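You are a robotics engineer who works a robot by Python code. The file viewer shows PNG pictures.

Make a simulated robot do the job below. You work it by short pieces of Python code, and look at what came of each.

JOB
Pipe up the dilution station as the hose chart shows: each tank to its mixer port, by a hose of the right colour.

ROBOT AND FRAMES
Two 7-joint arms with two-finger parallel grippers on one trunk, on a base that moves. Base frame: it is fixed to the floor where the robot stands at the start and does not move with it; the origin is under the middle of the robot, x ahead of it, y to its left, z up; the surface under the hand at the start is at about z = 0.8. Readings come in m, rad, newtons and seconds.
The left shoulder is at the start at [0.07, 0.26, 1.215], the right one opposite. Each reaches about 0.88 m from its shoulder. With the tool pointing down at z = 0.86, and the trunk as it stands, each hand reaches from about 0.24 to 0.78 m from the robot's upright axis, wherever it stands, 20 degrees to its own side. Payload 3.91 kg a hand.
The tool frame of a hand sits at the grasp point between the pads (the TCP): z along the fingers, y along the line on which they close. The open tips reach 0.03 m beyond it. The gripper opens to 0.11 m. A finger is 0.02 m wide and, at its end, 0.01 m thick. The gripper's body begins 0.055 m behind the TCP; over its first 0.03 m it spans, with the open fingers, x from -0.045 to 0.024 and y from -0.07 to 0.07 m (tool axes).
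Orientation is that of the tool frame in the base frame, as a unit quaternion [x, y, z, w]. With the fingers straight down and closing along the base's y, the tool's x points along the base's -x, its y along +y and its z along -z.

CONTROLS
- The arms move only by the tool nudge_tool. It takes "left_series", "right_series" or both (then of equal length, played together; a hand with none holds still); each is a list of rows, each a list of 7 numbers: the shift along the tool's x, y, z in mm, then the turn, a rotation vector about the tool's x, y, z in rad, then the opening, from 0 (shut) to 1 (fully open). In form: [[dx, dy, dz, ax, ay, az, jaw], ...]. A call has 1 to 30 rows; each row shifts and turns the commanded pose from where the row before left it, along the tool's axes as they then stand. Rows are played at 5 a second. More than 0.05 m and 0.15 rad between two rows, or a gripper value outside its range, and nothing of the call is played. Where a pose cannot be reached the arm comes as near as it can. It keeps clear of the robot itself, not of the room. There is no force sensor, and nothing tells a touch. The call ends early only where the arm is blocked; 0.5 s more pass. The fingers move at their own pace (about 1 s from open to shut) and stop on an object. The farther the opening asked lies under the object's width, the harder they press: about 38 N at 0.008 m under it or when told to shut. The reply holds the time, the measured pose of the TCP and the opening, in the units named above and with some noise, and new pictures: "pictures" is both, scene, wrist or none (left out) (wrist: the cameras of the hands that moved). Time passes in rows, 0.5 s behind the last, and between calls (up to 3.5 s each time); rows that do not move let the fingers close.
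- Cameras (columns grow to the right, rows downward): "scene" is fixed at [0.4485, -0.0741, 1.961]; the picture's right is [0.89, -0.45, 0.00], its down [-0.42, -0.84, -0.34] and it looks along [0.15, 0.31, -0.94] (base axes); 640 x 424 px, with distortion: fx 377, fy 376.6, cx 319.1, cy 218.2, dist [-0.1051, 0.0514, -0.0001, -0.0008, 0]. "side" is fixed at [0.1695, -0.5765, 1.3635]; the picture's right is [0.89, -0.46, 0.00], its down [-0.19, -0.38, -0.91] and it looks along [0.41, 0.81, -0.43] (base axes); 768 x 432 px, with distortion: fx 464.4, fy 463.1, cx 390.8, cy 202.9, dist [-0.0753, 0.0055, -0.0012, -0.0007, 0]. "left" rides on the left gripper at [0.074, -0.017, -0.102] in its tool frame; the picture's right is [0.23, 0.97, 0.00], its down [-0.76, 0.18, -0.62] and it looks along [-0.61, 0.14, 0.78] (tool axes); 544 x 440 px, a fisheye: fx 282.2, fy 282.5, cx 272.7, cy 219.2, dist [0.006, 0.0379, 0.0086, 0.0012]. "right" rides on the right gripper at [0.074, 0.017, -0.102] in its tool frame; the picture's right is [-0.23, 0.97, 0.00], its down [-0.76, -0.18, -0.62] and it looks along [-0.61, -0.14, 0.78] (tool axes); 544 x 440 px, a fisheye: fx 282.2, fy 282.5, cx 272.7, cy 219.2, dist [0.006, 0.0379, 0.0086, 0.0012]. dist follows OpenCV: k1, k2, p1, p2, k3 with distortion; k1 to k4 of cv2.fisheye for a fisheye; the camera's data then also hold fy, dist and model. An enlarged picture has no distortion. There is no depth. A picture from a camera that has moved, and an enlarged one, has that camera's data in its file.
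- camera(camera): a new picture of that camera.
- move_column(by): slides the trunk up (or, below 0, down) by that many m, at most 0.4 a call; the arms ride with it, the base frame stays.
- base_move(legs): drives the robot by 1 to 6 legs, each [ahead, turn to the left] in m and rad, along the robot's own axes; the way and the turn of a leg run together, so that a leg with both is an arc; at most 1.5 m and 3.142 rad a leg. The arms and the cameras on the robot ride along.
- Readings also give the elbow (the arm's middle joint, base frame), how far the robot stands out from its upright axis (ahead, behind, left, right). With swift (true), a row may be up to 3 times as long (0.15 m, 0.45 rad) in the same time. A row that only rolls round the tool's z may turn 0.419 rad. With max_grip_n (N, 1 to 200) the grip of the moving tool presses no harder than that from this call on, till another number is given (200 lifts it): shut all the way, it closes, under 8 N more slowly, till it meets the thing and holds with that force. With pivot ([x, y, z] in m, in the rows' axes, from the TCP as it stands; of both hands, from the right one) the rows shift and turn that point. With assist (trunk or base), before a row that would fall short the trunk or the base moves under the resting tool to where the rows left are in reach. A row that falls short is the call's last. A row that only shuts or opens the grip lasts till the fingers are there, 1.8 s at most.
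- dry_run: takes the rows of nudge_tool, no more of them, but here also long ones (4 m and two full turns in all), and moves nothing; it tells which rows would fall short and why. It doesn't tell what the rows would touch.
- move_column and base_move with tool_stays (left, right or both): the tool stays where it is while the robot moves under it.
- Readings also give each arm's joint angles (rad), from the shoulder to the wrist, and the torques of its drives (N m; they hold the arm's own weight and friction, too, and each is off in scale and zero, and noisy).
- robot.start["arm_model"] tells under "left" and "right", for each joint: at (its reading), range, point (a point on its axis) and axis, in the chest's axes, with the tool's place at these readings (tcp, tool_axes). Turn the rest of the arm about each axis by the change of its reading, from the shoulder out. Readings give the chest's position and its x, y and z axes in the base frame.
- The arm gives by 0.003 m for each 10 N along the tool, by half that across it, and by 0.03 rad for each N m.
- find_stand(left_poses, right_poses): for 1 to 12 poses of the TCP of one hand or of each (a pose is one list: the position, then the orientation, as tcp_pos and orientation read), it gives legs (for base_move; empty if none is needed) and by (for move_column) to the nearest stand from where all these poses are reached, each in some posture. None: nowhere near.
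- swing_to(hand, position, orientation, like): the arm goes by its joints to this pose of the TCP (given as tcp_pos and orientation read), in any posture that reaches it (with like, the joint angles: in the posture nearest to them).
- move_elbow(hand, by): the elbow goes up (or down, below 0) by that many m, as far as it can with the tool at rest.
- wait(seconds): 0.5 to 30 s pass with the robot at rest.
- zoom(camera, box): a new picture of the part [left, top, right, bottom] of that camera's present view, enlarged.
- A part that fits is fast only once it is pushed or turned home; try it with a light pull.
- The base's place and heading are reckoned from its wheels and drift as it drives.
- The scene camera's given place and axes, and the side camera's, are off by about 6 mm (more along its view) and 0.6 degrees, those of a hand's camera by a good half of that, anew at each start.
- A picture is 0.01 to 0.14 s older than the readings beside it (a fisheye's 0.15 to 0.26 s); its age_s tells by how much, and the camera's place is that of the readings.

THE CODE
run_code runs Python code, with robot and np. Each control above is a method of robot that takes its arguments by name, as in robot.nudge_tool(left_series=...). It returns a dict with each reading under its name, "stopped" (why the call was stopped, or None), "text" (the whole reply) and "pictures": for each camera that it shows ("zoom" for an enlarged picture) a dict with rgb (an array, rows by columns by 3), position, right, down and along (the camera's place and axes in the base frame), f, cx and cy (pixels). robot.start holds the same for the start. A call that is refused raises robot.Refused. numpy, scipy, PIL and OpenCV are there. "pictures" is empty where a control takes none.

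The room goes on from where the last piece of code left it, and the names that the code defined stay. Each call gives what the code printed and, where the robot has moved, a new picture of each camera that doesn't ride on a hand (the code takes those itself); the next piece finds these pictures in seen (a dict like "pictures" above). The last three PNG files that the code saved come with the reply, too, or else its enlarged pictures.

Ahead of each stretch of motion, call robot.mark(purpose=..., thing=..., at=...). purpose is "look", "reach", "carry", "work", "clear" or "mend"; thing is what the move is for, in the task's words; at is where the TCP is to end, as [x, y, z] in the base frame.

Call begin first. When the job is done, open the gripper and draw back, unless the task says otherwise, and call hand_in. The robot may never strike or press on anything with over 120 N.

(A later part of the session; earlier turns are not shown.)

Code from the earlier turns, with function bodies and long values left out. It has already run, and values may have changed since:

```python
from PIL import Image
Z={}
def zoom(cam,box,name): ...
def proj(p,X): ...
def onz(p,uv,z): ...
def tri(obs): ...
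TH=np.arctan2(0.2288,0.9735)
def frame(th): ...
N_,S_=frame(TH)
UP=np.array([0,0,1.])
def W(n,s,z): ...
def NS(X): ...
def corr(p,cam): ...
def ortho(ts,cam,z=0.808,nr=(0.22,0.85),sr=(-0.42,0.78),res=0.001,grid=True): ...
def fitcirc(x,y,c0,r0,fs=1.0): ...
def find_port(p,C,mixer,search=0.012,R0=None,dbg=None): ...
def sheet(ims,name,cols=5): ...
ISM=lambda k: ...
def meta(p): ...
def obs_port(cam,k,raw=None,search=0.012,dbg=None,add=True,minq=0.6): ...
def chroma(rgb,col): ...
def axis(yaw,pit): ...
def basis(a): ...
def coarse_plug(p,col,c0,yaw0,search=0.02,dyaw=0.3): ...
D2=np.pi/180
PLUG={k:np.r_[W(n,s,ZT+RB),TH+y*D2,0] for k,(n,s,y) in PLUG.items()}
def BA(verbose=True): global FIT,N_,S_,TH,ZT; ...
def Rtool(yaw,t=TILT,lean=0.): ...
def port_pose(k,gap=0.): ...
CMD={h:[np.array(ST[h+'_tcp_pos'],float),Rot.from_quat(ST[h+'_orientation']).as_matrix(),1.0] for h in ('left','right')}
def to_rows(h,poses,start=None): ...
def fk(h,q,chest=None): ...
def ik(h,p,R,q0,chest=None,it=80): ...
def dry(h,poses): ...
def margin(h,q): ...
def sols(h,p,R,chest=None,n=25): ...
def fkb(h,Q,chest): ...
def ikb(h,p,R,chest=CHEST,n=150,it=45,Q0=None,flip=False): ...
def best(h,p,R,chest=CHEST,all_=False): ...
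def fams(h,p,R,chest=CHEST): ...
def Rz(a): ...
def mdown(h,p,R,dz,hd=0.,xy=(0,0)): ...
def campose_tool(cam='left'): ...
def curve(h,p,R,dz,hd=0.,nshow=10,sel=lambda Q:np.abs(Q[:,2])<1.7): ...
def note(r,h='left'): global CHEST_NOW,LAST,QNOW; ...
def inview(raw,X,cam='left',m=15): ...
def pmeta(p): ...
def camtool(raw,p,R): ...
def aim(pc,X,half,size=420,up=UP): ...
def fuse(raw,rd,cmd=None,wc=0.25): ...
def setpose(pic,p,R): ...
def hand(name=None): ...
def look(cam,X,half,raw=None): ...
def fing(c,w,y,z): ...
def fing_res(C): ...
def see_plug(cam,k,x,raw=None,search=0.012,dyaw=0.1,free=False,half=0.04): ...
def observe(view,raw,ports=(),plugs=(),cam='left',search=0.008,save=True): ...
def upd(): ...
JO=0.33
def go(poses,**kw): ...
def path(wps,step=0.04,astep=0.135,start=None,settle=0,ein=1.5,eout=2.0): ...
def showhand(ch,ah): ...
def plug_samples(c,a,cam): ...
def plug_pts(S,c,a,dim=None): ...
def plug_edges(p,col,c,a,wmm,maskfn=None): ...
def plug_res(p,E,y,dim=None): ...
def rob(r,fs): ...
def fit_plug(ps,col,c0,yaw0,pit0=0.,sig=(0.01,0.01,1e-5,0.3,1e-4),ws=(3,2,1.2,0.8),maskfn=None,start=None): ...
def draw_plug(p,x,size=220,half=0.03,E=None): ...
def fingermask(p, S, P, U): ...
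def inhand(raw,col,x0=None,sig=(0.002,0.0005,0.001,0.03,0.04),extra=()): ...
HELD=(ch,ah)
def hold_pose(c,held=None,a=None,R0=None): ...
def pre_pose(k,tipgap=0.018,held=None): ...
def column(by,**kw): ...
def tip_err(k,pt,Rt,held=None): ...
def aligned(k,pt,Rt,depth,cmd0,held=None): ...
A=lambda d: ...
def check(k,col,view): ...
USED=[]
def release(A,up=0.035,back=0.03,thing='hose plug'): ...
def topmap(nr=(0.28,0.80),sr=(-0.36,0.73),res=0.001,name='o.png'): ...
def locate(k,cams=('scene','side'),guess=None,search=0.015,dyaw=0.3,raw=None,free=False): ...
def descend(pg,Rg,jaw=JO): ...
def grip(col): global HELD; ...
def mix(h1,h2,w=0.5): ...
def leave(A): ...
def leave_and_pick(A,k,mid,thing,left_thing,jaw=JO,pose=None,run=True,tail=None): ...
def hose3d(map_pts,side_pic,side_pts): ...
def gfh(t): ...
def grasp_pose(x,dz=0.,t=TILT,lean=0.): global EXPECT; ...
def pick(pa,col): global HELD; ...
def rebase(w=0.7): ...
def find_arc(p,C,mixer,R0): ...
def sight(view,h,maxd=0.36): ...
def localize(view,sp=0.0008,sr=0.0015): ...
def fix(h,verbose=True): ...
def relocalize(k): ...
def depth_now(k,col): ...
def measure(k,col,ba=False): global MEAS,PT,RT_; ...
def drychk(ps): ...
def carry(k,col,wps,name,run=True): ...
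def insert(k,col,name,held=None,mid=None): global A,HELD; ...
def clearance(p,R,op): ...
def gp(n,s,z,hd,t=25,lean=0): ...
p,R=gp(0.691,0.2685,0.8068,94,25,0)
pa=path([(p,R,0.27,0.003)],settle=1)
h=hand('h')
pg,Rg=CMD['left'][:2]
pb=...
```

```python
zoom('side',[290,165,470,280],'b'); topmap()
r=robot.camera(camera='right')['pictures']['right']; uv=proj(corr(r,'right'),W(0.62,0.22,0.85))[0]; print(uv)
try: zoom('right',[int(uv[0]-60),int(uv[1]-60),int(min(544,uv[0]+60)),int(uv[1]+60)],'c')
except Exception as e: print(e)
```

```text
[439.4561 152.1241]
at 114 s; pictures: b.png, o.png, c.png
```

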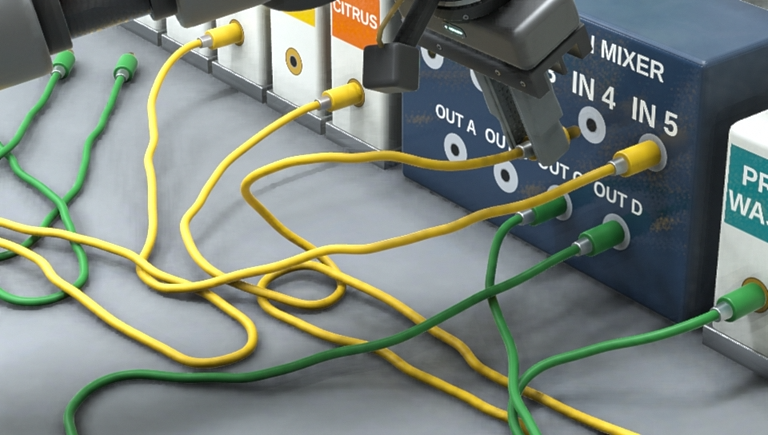

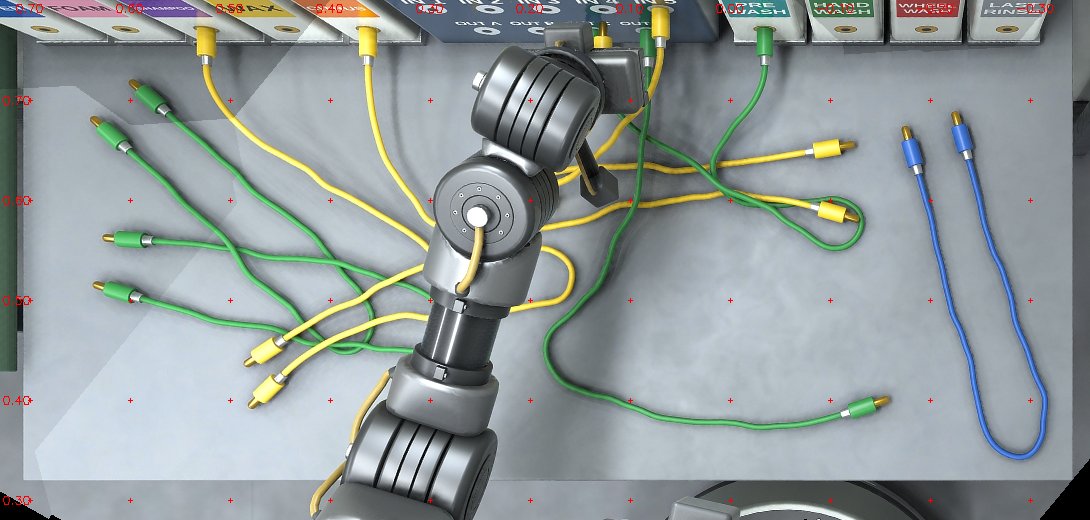

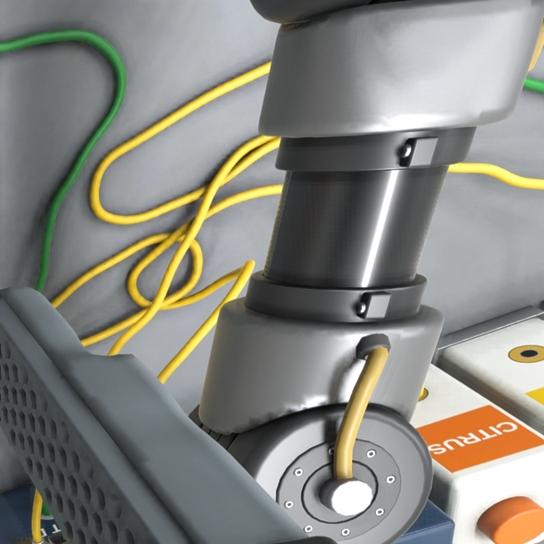

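```python
def curve3d(pa,pts_a,pb,pts_b):
    P=np.array(pts_b,float); P=np.vstack([np.linspace(a,b,40) for a,b in zip(P[:-1],P[1:])]); out=[]
    for uv in pts_a:
        zs=np.arange(0.80,0.95,0.001); C=np.array([onz(pa,uv,z)[0] for z in zs]); d=np.linalg.norm(proj(pb,C)[:,None]-P[None],axis=2).min(1)
        out.append(NS(C[d.argmin()])); print(np.round(out[-1],3),round(d.min(),1))
    return out
sb=corr(Z['b'],'side'); rc=corr(Z['c'],'right')
_=curve3d(rc,[(162,380),(205,328),(235,290)],sb,[(520,150),(470,163),(420,163),(370,157),(310,158),(270,168),(247,185)])
print(tri([(sb,(250,180)),(rc,(250,262))])[0]@np.c_[N_,S_,UP])
_=curve3d(rc,[(225,280),(185,300),(150,305)],sb,[(247,190),(270,220),(310,248),(335,270),(343,290)])
```

```text
[0.615 0.151 0.911] 0.6
[0.592 0.182 0.904] 0.1
[0.583 0.208 0.889] 0.4
[0.5786 0.2227 0.8776]
[0.612 0.23  0.83 ] 0.3
[0.628 0.21  0.811] 0.4
[0.626 0.188 0.804] 0.1
at 114 s; pictures: none, as the robot has not moved
```

```python
ok=insert('IN4','Y','IN 4',mix(HELD,MEAS))
topmap()
```

```text
tip to port: n -12.1 s 0.67 z -0.25 mm; yaw 0.54 pitch -0.31 deg
t 116.8   tcp [0.7286 0.0998 0.9354] err mm [-6.1 -0.6  2.1] mrad [-1. 15.  2.] open 0.0144 q [ 0.62  0.08 -0.16  1.27 -0.15 -1.47  0.49] chest 1.335
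tip to port: n 13.8 s -0.21 z 0.40 mm; yaw 0.01 pitch -0.89 deg
   ports seen 10 torques [24.9, 1.68, 2.43, 9.5, 1.09, 3.83, 0.19]
t 117.9   tcp [0.727  0.1007 0.9348] err mm [1.7 0.4 1.5] mrad [ 2. -1. -3.] open 0.0144 q [ 0.6   0.09 -0.17  1.31 -0.14 -1.47  0.5 ] chest 1.334
tip to port: n 13.9 s -0.18 z 0.43 mm; yaw -0.00 pitch 0.11 deg
   ports seen 10 torques [17.25, -0.96, 0.13, 6.77, 0.38, -0.02, 0.25]
HOLDS
at 118 s; pictures: scene, side, a.png, o.png
```

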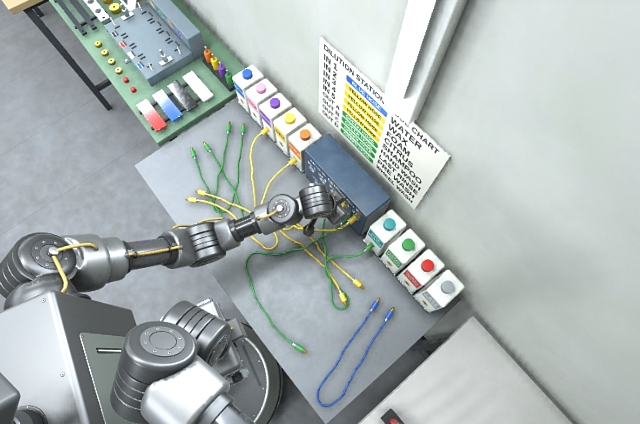

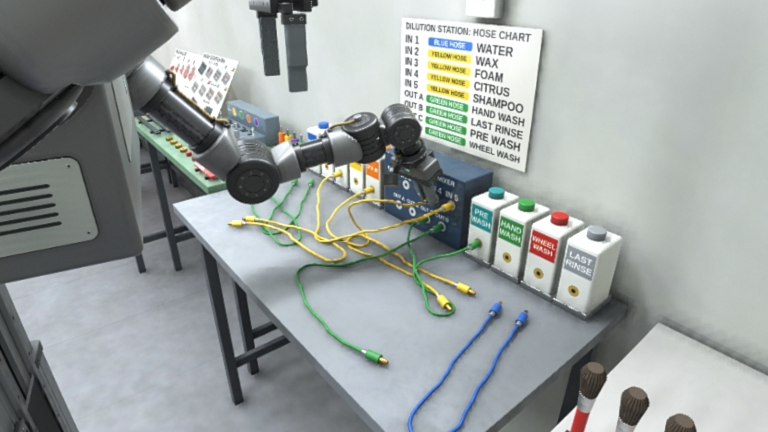

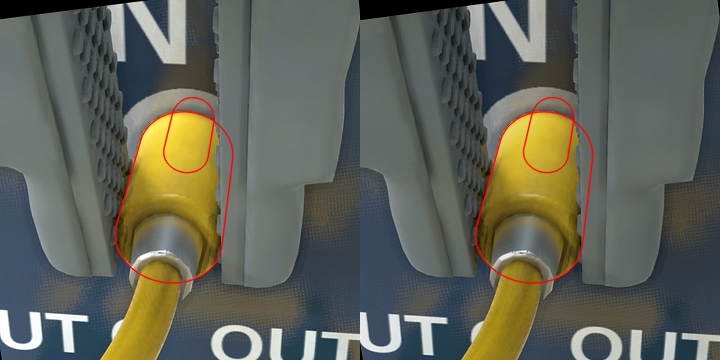

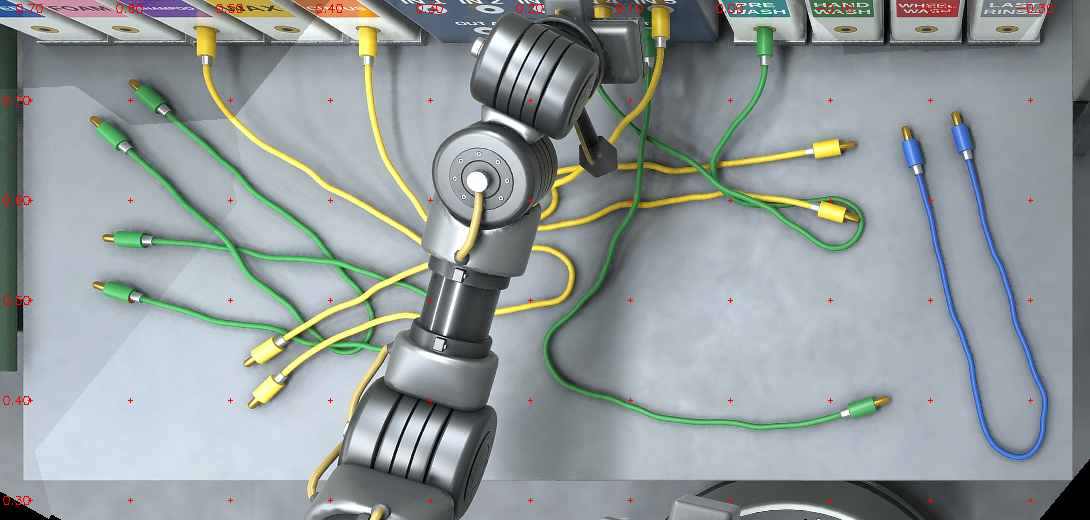

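```python
USED.append('IN4')
locate('G2l')
x=PLUG['G2l']
leave_and_pick(A,'G2l',lambda pg,Rg:[(W(0.665,0.24,1.0),Rtool(TH+10*D2,32*D2),JO),(W(0.655,0.48,0.96),Rtool(TH+35*D2),JO),(pg+UP*0.055-S_*0.01,Rg,JO)],'plug of the third green hose','yellow hose plug in IN 4')
```

```text
G2l scene [0.6642 0.6174 0.8078] heading 48.0 q 0.92
G2l side [0.6636 0.6168 0.8078] heading 48.0 q 0.57
G2l joint [0.6642 0.6175 0.8077] heading 48.0 pitch -0.2 140 185
24 every row is in reach
t 119.7   tcp [0.6967 0.1001 0.9708] err mm [ 0.9 -0.3 -0.1] mrad [-4.  4. -0.] open 0.0366 q [ 0.55  0.07 -0.15  1.51 -0.15 -1.64  0.49] chest 1.336
t 124.3   tcp [0.6559 0.6059 0.8332] err mm [ 1.4 -0.9  0.5] mrad [4. 5. 1.] open 0.0145 q [ 0.42  0.51  0.48  0.88  0.   -1.02  0.45] chest 1.336
ahead 13.7 left -0.1 below 25.3 mm, yaw -0.3 pitch 0.5 deg 59 62 84 | expected ahead 14.5 left 0.0 below 25.0 mm, yaw 0.0 pitch -0.2 deg
at 124 s; pictures: scene, side, h.png, a.png
```

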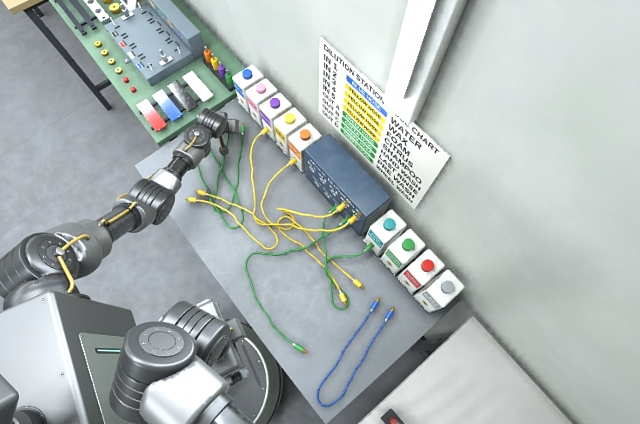

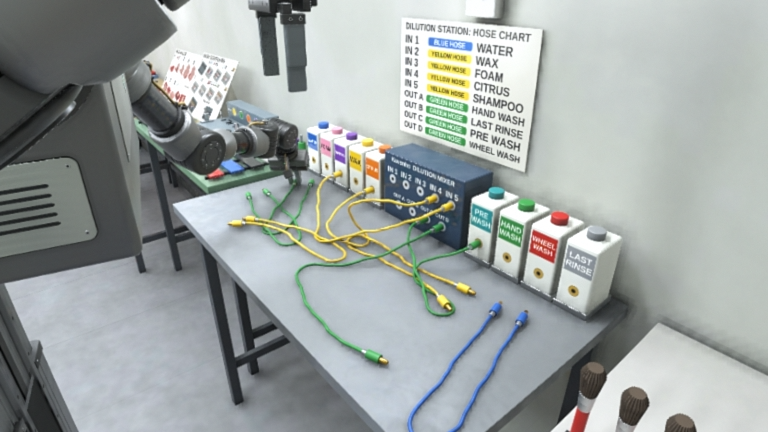

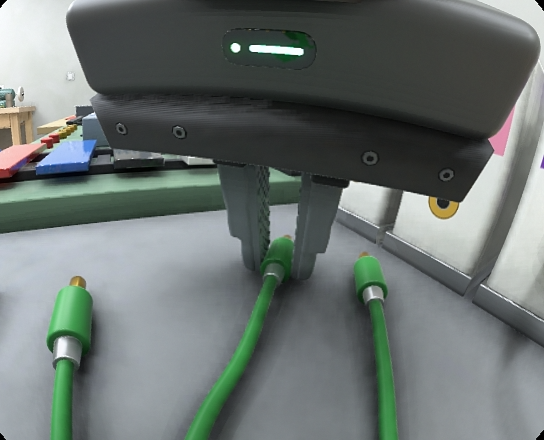

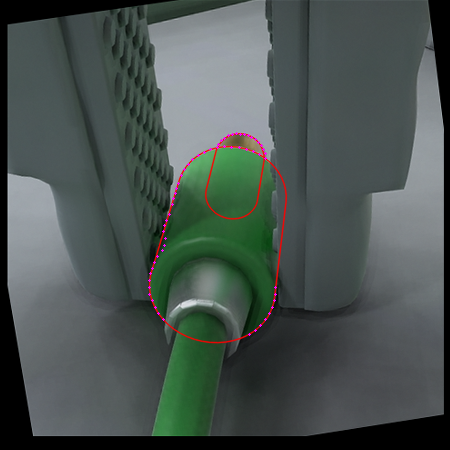

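```python
pg,Rg=CMD['left'][:2]
carry('A','G',lambda p1,R1:[(pg+UP*0.035-N_*0.005,Rtool(x[3]-5*D2),0,0.025),(W(0.645,0.52,0.93),Rtool(TH+10*D2),0),(W(0.665,0.34,0.935),Rtool(TH-12*D2),0),(p1+W(-0.018,0.012,0.035),Rtool(TH-4*D2),0)],'green hose plug to OUT A')
```

```text
19 every row is in reach
t 128.2   tcp [0.7067 0.2314 0.8688] err mm [ 1.4  1.2 -0.6] mrad [4. 5. 3.] open 0.0145 q [ 0.4   0.2   0.09  1.36 -0.33 -1.25  0.44] chest 1.336
IN4(0.50) [0.4 0.7] | A(0.40) [0.  0.8] | B(0.92) [0.3 0.9] | C(0.58) [0.5 0.9] | CITRUS(0.68) [-0.2  0.7] | WAX(0.89) [-0.6  0.8] | SHAMPOO(0.70) [-0.5  0.8]
localize n 7 d mm [-0.52 -0.12 -0.58] mrad [-0.   0.3  0.1] cost 1.8
true-cmd [ 1.   0.7 -0.9] [3. 4. 4.]
now   ahead 13.5 left -0.1 below 25.1 mm, yaw 0.1 pitch -0.0 deg 59 62 84
grasp ahead 13.7 left -0.1 below 25.3 mm, yaw -0.3 pitch 0.5 deg
tip to port: n -11.1 s 0.50 z -1.05 mm; yaw -0.28 pitch -0.24 deg
tip to port: n -11.3 s 0.75 z -1.12 mm; yaw 0.17 pitch -0.74 deg
at 128 s; pictures: scene, side, h.png, a.png
```

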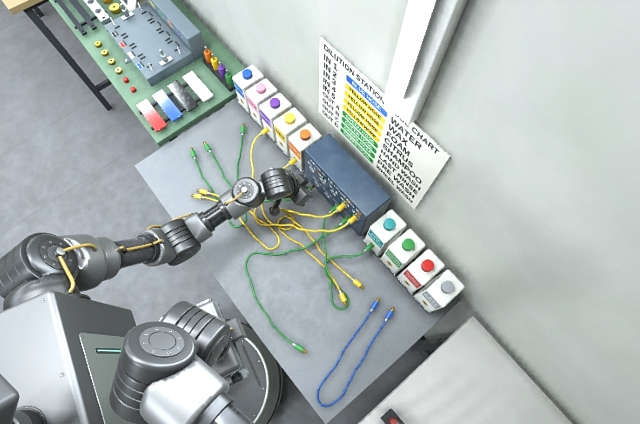

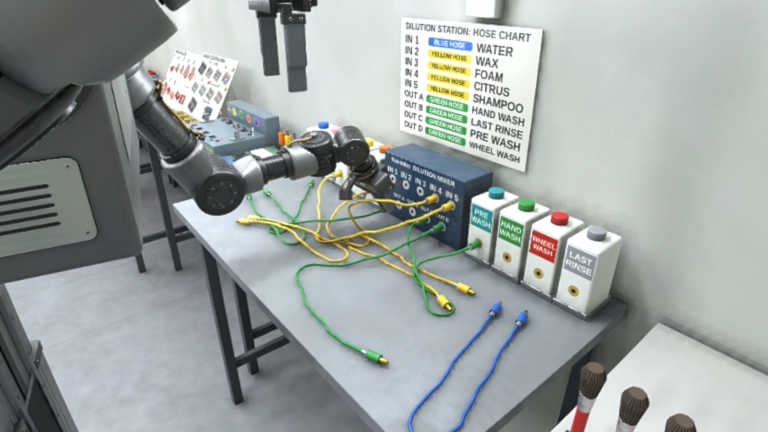

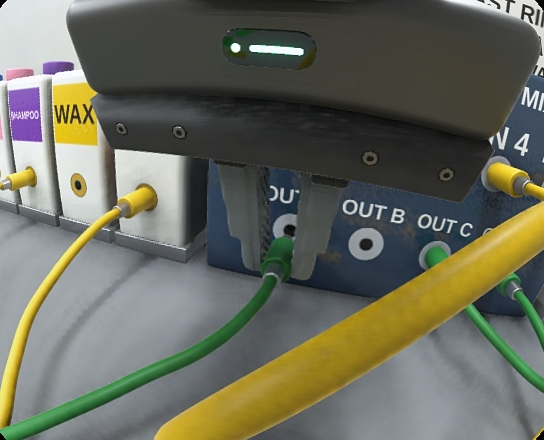

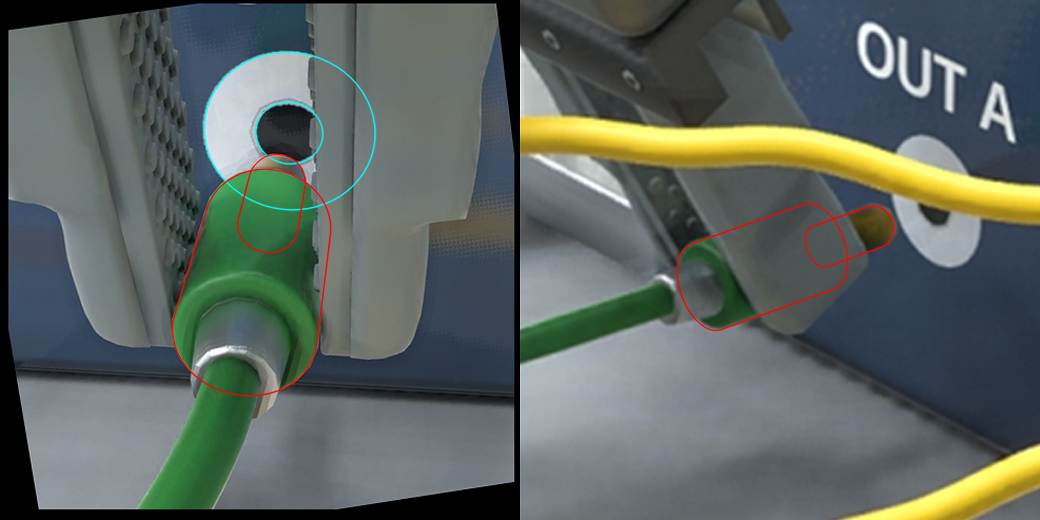

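```python
ok=insert('A','G','OUT A',mix(HELD,MEAS))
topmap()
```

```text
tip to port: n -11.2 s 0.63 z -1.08 mm; yaw -0.06 pitch -0.49 deg
t 130.7   tcp [0.7319 0.2291 0.8692] err mm [-6.4 -1.2 -0.1] mrad [-2.  9.  3.] open 0.0145 q [ 0.48  0.22  0.06  1.23 -0.3  -1.2   0.42] chest 1.334
tip to port: n 14.6 s 0.03 z 0.28 mm; yaw -0.04 pitch -0.58 deg
   ports seen 6 torques [22.76, 4.7, 2.25, 10.44, 1.23, 3.06, 0.24]
t 131.8   tcp [0.7316 0.2289 0.8688] err mm [ 2.6 -1.3 -0.5] mrad [-2. -2. -2.] open 0.0145 q [ 0.46  0.22  0.05  1.25 -0.3  -1.2   0.43] chest 1.336
tip to port: n 14.5 s 0.04 z 0.39 mm; yaw 0.09 pitch 0.16 deg
   ports seen 6 torques [16.12, 2.7, 0.39, 7.92, 0.3, 0.26, 0.16]
HOLDS
at 132 s; pictures: scene, side, a.png, o.png
```

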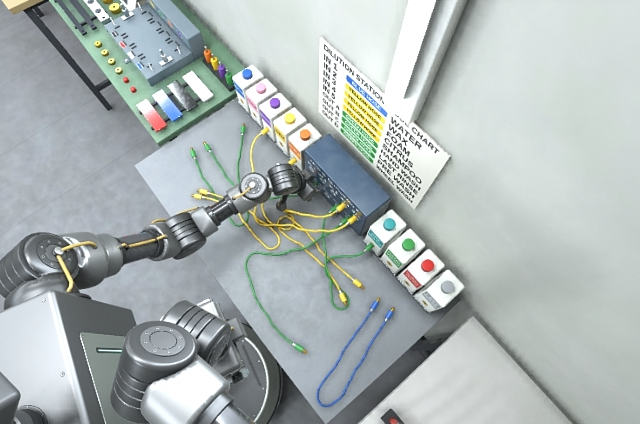

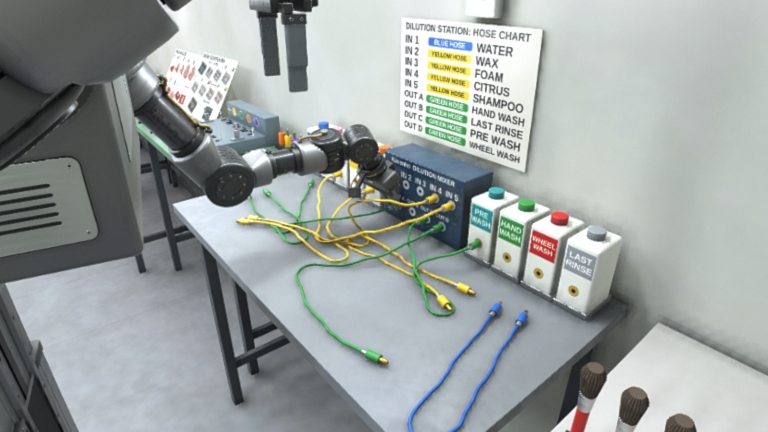

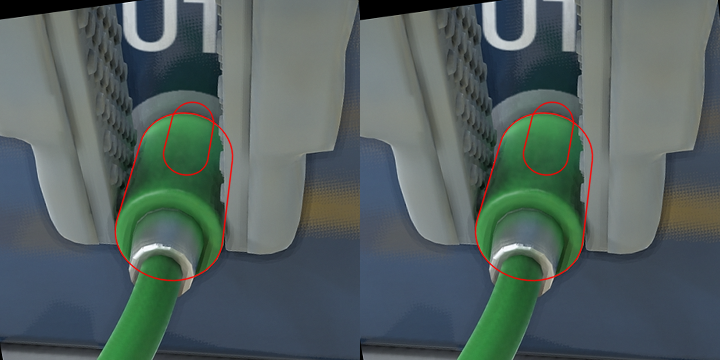

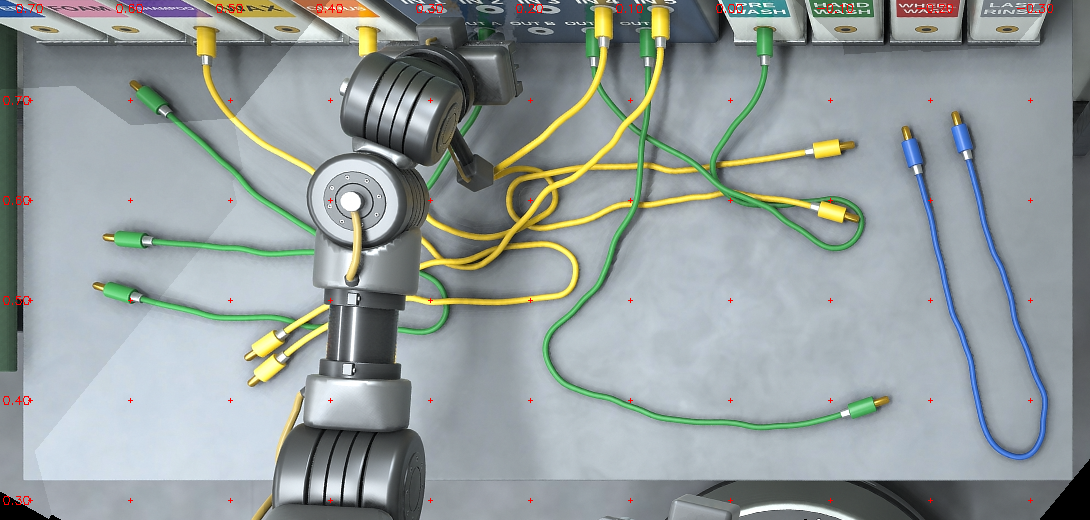

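```python
USED.append('A')
locate('G1r')
x=PLUG['G1r']
leave_and_pick(A,'G1r',lambda pg,Rg:[(W(0.665,0.30,0.95),Rtool(TH+10*D2),JO),(W(0.60,0.47,0.94),Rtool(TH+50*D2,26*D2),JO),(pg+UP*0.05-S_*0.005,Rtool(x[3]-4*D2,27*D2),JO)],'plug of the fourth green hose','green hose plug in OUT A',pose=grasp_pose(x,t=27*D2))
```

```text
G1r scene [0.5609 0.5983 0.8078] heading 84.8 q 0.96
G1r side [0.5605 0.5976 0.8078] heading 84.5 q 0.96
G1r joint [0.561  0.5987 0.8073] heading 84.5 pitch -0.5 183 187
21 every row is in reach
t 133.7   tcp [0.6955 0.2305 0.9099] err mm [-2.   0.3  1.5] mrad [-4. -4. -1.] open 0.0365 q [ 0.39  0.16  0.16  1.51 -0.38 -1.38  0.43] chest 1.334
t 137.7   tcp [0.5581 0.5846 0.8342] err mm [-1.5 -0.8  1.6] mrad [-2. -2. -4.] open 0.0147 q [ 0.17  0.54  0.3   1.23  0.09 -1.45  1.22] chest 1.334
ahead 15.8 left -0.1 below 24.9 mm, yaw 0.3 pitch 2.6 deg 59 62 86 | expected ahead 14.6 left 0.0 below 24.5 mm, yaw 0.0 pitch 2.5 deg
at 138 s; pictures: scene, side, h.png, a.png
```

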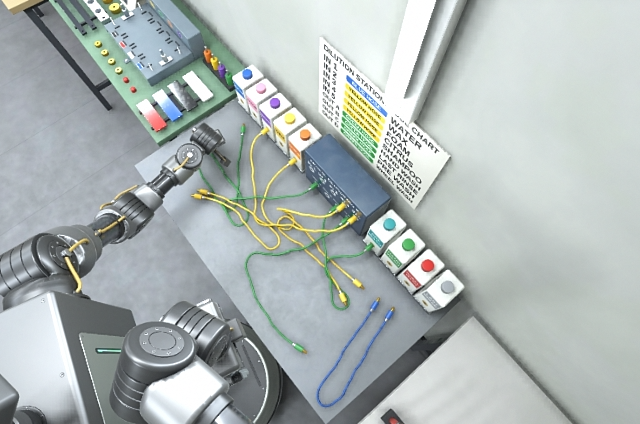

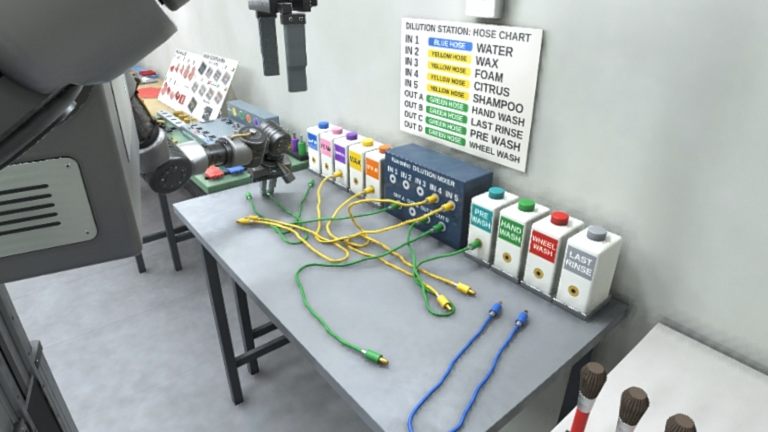

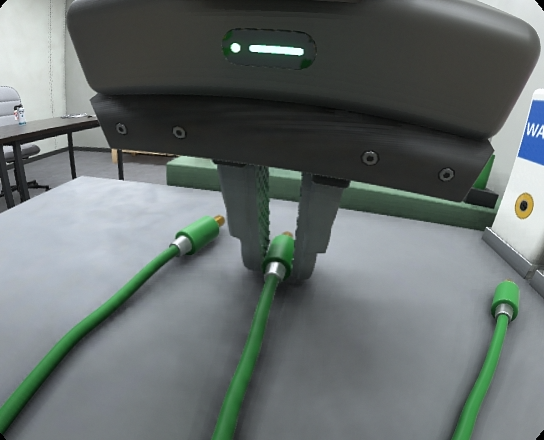

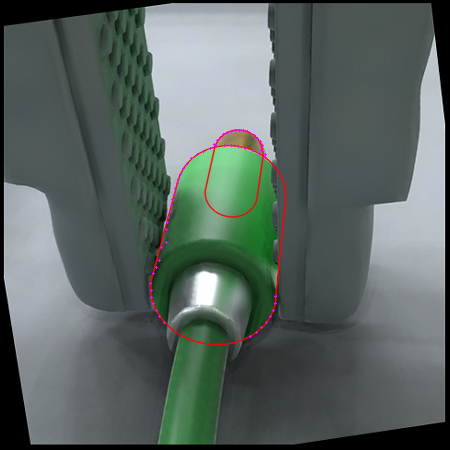

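```python
def local(nr,sr,name='c.png',res=0.0004):
    ts=[look('scene',W(n,s,0.81),0.15) for n in np.linspace(nr[0]+0.06,nr[1]-0.06,3) for s in np.linspace(sr[0]+0.06,sr[1]-0.06,3)]
    Image.fromarray(ortho(ts,'scene',nr=nr,sr=sr,res=res)).save(name)
local((0.40,0.77),(0.08,0.53))
zoom('side',[225,170,400,275],'b')
```

```text
at 138 s; pictures: c.png, b.png
```

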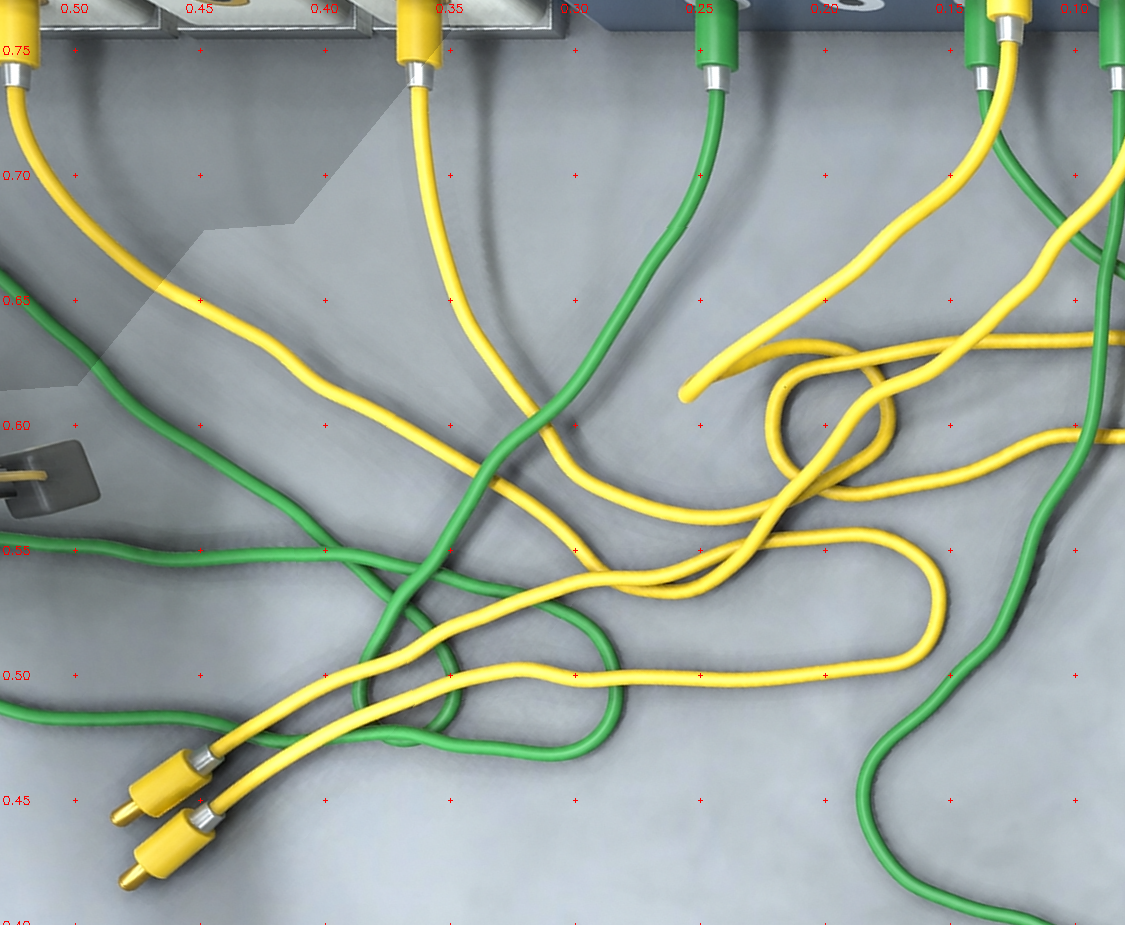

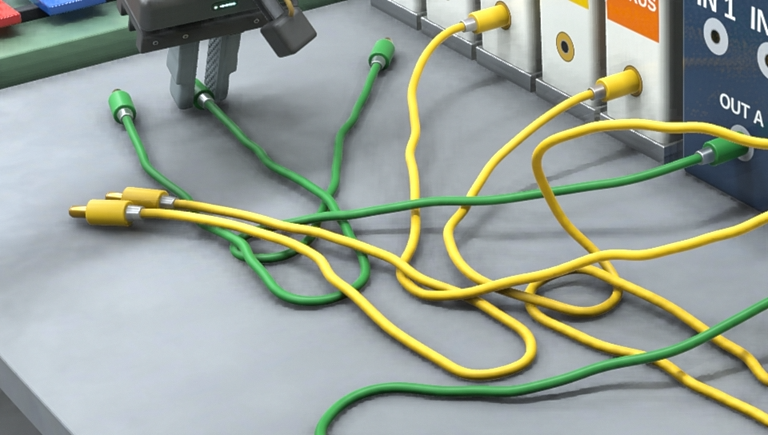

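```python
pg,Rg=CMD['left'][:2]
carry('B','G',lambda p1,R1:[(pg+UP*0.035,Rtool(x[3]-6*D2,27*D2),0,0.025),(W(0.60,0.51,0.93),Rtool(TH+35*D2,28*D2),0),(W(0.66,0.36,0.945),Rtool(TH-10*D2,28*D2),0),(W(0.69,0.24,0.94),Rtool(TH-10*D2,27*D2),0),(p1+W(-0.012,0.004,0.035),R1,0)],'green hose plug to OUT B')
```

```text
24 every row is in reach
t 142.9   tcp [0.7022 0.1778 0.8696] err mm [-2.  -0.6 -0. ] mrad [-2. -4. -4.] open 0.0147 q [ 0.44  0.2  -0.07  1.34 -0.35 -1.29  0.61] chest 1.334
IN5(0.40) [-0.2 -0.2] | C(0.51) [-0.4 -0. ] | D(0.57) [-0.3 -0. ] | CITRUS(0.70) [-0.7 -0.2] | WAX(1.00) [-0.8 -0.2]
localize n 5 d mm [-0.28  0.43  0.21] mrad [-0.3 -0.1  0.2] cost 0.9
true-cmd [-1.3 -0.5  0.8] [-2. -5. -3.]
now   ahead 15.6 left -0.1 below 24.8 mm, yaw 0.6 pitch 1.9 deg 60 61 85
grasp ahead 15.8 left -0.1 below 24.9 mm, yaw 0.3 pitch 2.6 deg
tip to port: n -13.2 s -0.34 z 1.02 mm; yaw 0.17 pitch 0.28 deg
tip to port: n -13.4 s -0.18 z 0.72 mm; yaw 0.49 pitch -0.48 deg
at 143 s; pictures: scene, side, h.png, a.png
```

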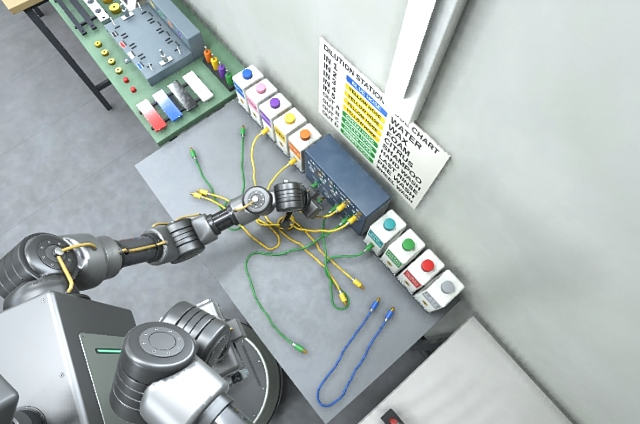

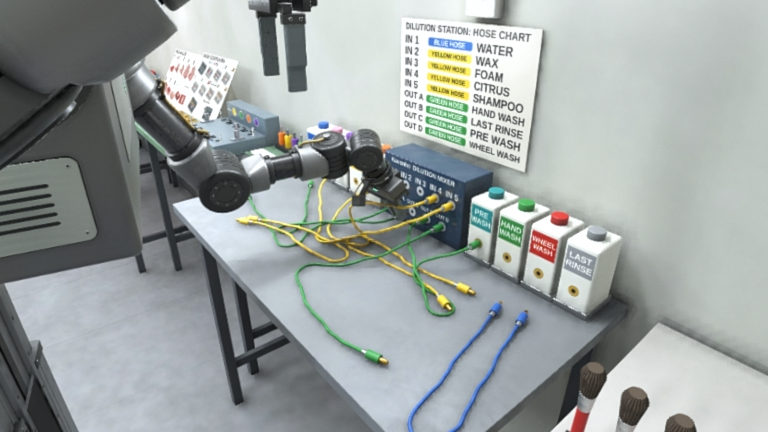

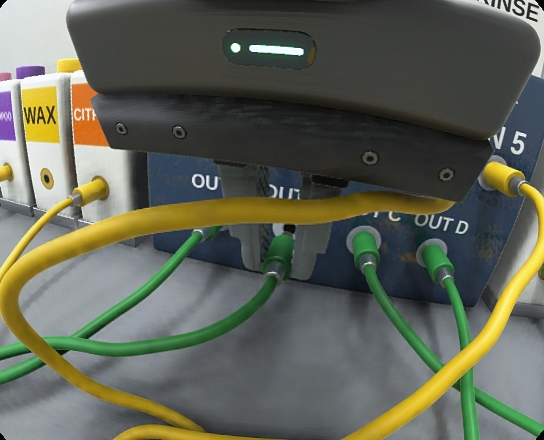

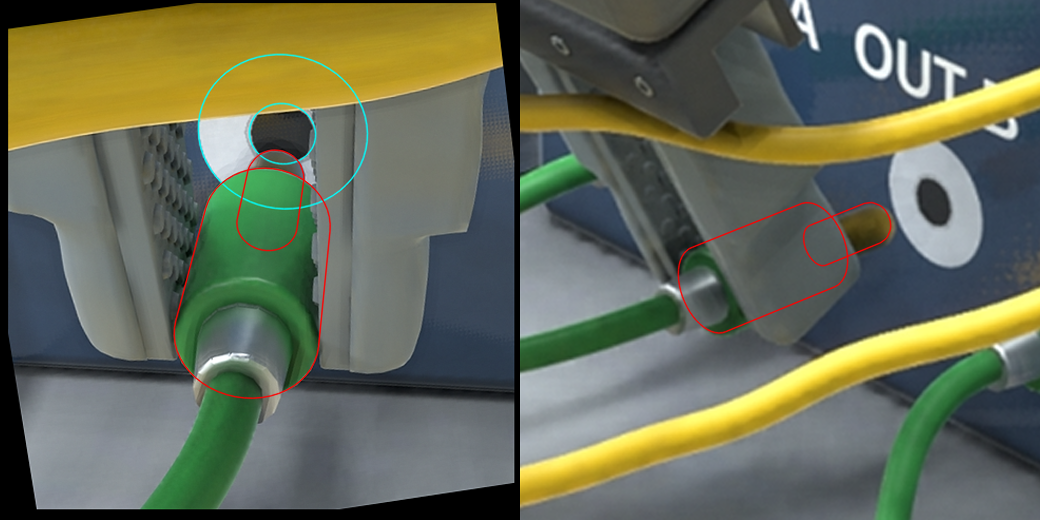

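```python
ok=insert('B','G','OUT B',mix(HELD,MEAS))
topmap()
```

```text
tip to port: n -13.3 s -0.26 z 0.87 mm; yaw 0.33 pitch -0.10 deg
t 145.5   tcp [0.7306 0.1785 0.8703] err mm [-6.5  0.1  0.8] mrad [-3. 15. -2.] open 0.0147 q [ 0.54  0.2  -0.09  1.18 -0.34 -1.24  0.58] chest 1.336
tip to port: n 14.1 s 0.07 z 0.28 mm; yaw 0.19 pitch -0.83 deg
   ports seen 5 torques [24.19, 3.37, 2.57, 8.59, 1.76, 3.44, 0.14]
t 146.6   tcp [0.7302 0.1785 0.8698] err mm [2.3 0.1 0.3] mrad [-5.  4. -4.] open 0.0147 q [ 0.52  0.21 -0.09  1.22 -0.33 -1.23  0.59] chest 1.335
tip to port: n 14.1 s 0.08 z 0.37 mm; yaw 0.31 pitch -0.12 deg
   ports seen 5 torques [16.31, 1.16, 0.83, 7.46, 0.25, 0.4, 0.19]
HOLDS
at 147 s; pictures: scene, side, a.png, o.png
```

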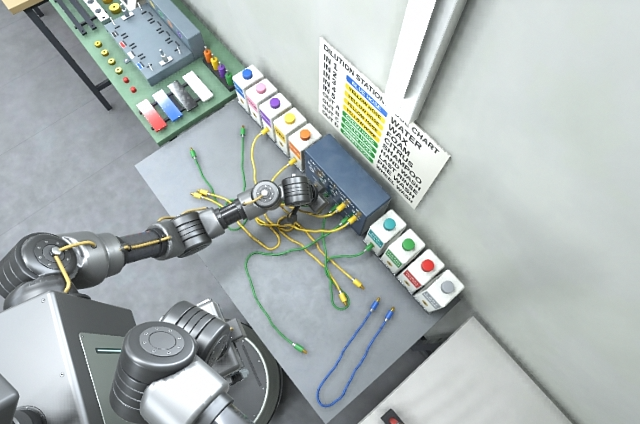

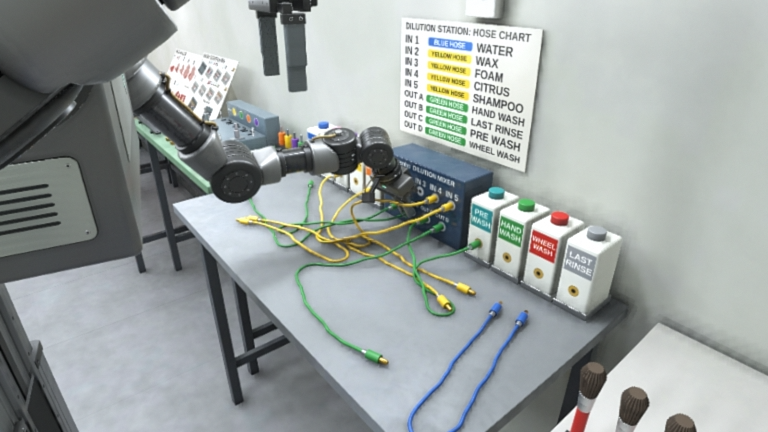

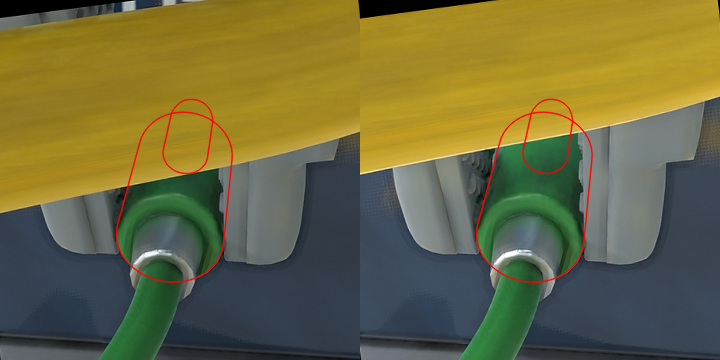

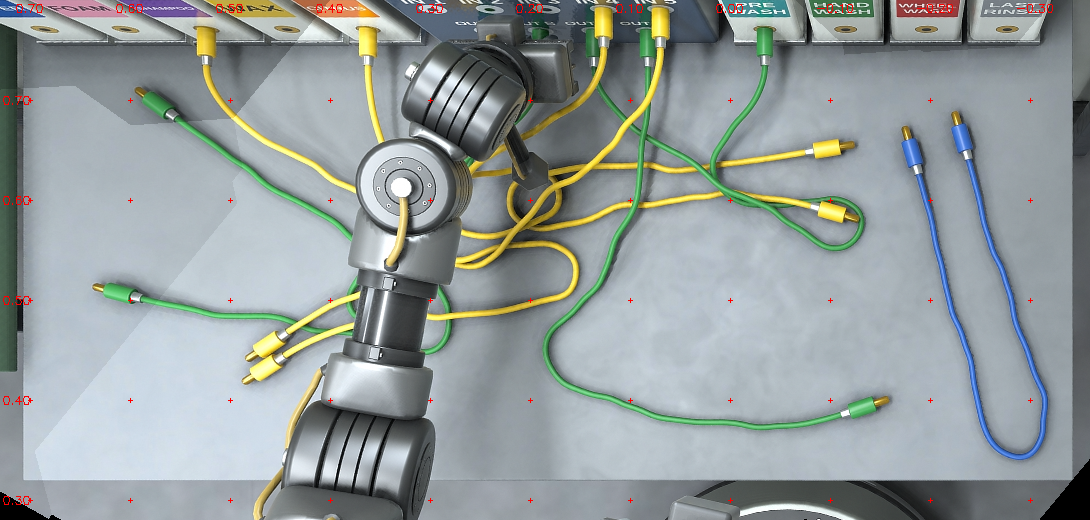

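```python
USED.append('B')
local((0.50,0.76),(-0.26,0.16))
zoom('side',[375,235,505,325],'b')
locate('Y4r',guess=(0.652,-0.098,-80)); locate('Y4f',guess=(0.588,-0.101,-110),free=True)
```

```text
Y4r scene [ 0.6519 -0.0966  0.8076] heading -80.8 q 0.95
Y4r side [ 0.6518 -0.0969  0.8076] heading -80.8 q 0.96
Y4r joint [ 0.652  -0.0966  0.8074] heading -80.8 pitch 0.0 202 214
Y4f scene [ 0.5886 -0.1016  0.8076] heading -105.7 q 0.95
Y4f side [ 0.5886 -0.1019  0.8076] heading -106.4 q 0.80
Y4f joint [ 0.5888 -0.1016  0.8074] heading -105.8 pitch -1.0 189 214
at 147 s; pictures: c.png, b.png, a.png
```

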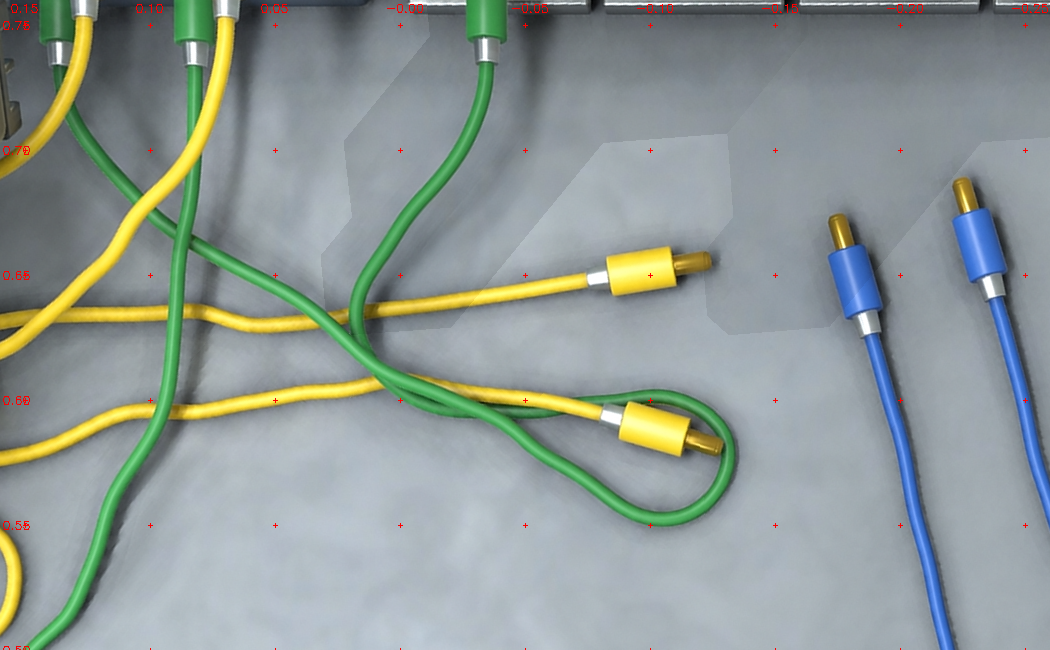

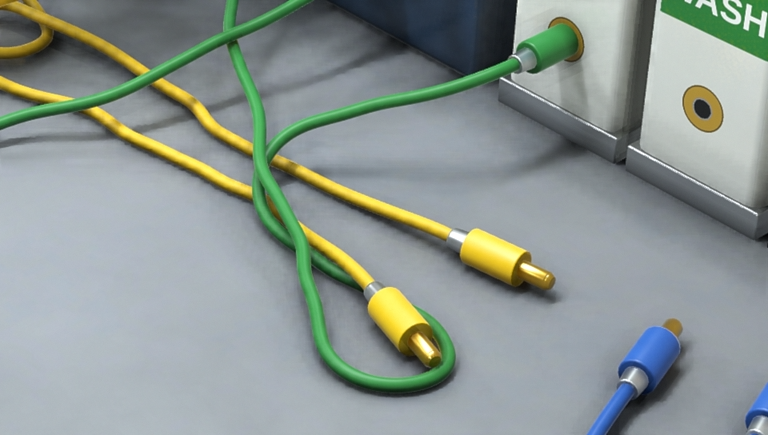

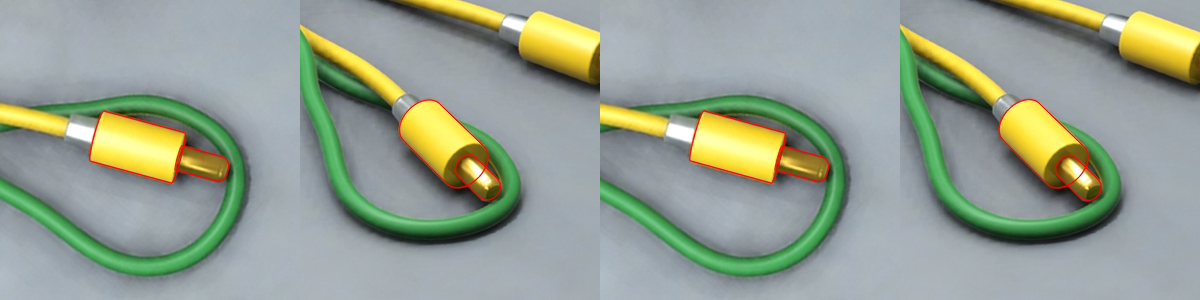

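```python
rows,wps,s0=leave(A)
wps=[(s0[0]+UP*0.02-N_*0.009,s0[1],JO,0.015),(s0[0]+UP*0.06-N_*0.022,s0[1],JO,0.03)]
pa=path(wps+[(W(0.66,0.175,0.995),Rtool(TH-8*D2,32*D2),JO),(W(0.625,0.16,1.0),Rtool(TH-20*D2,32*D2),JO)],start=s0)
if drychk(rows+pa):
    robot.mark(purpose='clear',thing='green hose plug in OUT B',at=pa[-1][0].tolist()); go(rows+pa)
    robot.mark(purpose='reach',thing='plug of the third yellow hose',at=grasp_pose(PLUG['Y4r'])[0].tolist())
    r=robot.base_move(legs=[[0.0,-0.36]]); print(r['text']); CMD['left'][:2]=[Rz(-0.36)@CMD['left'][0],Rz(-0.36)@CMD['left'][1]]; note(r)
    print({k:v for k,v in r['pictures']['scene'].items() if k!='rgb'})
    h=hand('h')
```

```text
10 every row is in reach
t 150.1   tcp [0.6264 0.1601 1.0006] err mm [1.4 0.1 0.6] mrad [-5. -2. -3.] open 0.0363 q [ 0.36 -0.12  0.25  1.94 -0.01 -1.73 -0.36] chest 1.335
clock: 152.0
left_tcp_pos: [0.6428, 0.0777, 1.001]
left_orientation: [0.228, 0.934, -0.064, 0.269]
left_opening: 0.0363
left_joint angles: [0.36, -0.127, 0.26, 1.936, -0.014, -1.733, -0.379]
left_joint torques: [12.96, -1.08, -2.35, 6.17, 0.06, 0.54, 0.25]
left_elbow: [0.2911, 0.1288, 0.9937]
right_tcp_pos: [0.2994, -0.1035, 1.2838]
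right_orientation: [0.172, 0.985, 0.0, 0.0]
right_opening: 0.1098
right_joint angles: [2.133, -0.002, -1.325, 2.1, -1.459, 0.6, -2.505]
right_joint torques: [14.78, 2.58, 4.25, -4.7, 0.1, -0.01, -0.04]
right_elbow: [0.2856, -0.3479, 1.5424]
trunk travel left (down, up): [-0.845, 0.095]
robot x, y, heading: [-0.0009, -0.0006, -0.346]
stands out: [0.605, 0.284, 0.357, 0.323]
chest position: [-0.0004, -0.0013, 1.3334]
chest axes: [[0.9402, -0.3406, -0.0002], [0.3406, 0.9402, 0.0007], [0.0, -0.0007, 1.0]]
t 152.0   tcp [ 0.6443 -0.0643  1.001 ] err mm [3.  6.1 1. ] mrad [-9. -2. -8.] open 0.0363 q [ 0.36 -0.13  0.26  1.94 -0.01 -1.73 -0.38] chest 1.333
{'position': array([ 0.4485, -0.0741,  1.961 ]), 'right': array([ 0.893, -0.45 ,  0.   ]), 'down': array([-0.4227, -0.8388, -0.3432]), 'along': array([ 0.1544,  0.3065, -0.9393]), 'f': 377.0, 'cx': 319.1, 'cy': 218.2, 'fy': 376.6, 'dist': array([-0.1051,  0.0514, -0.0001, -0.0008,  0.    ]), 'model': 'radial', 'age_s': 0.13}
at 152 s; pictures: scene, side, h.png
```

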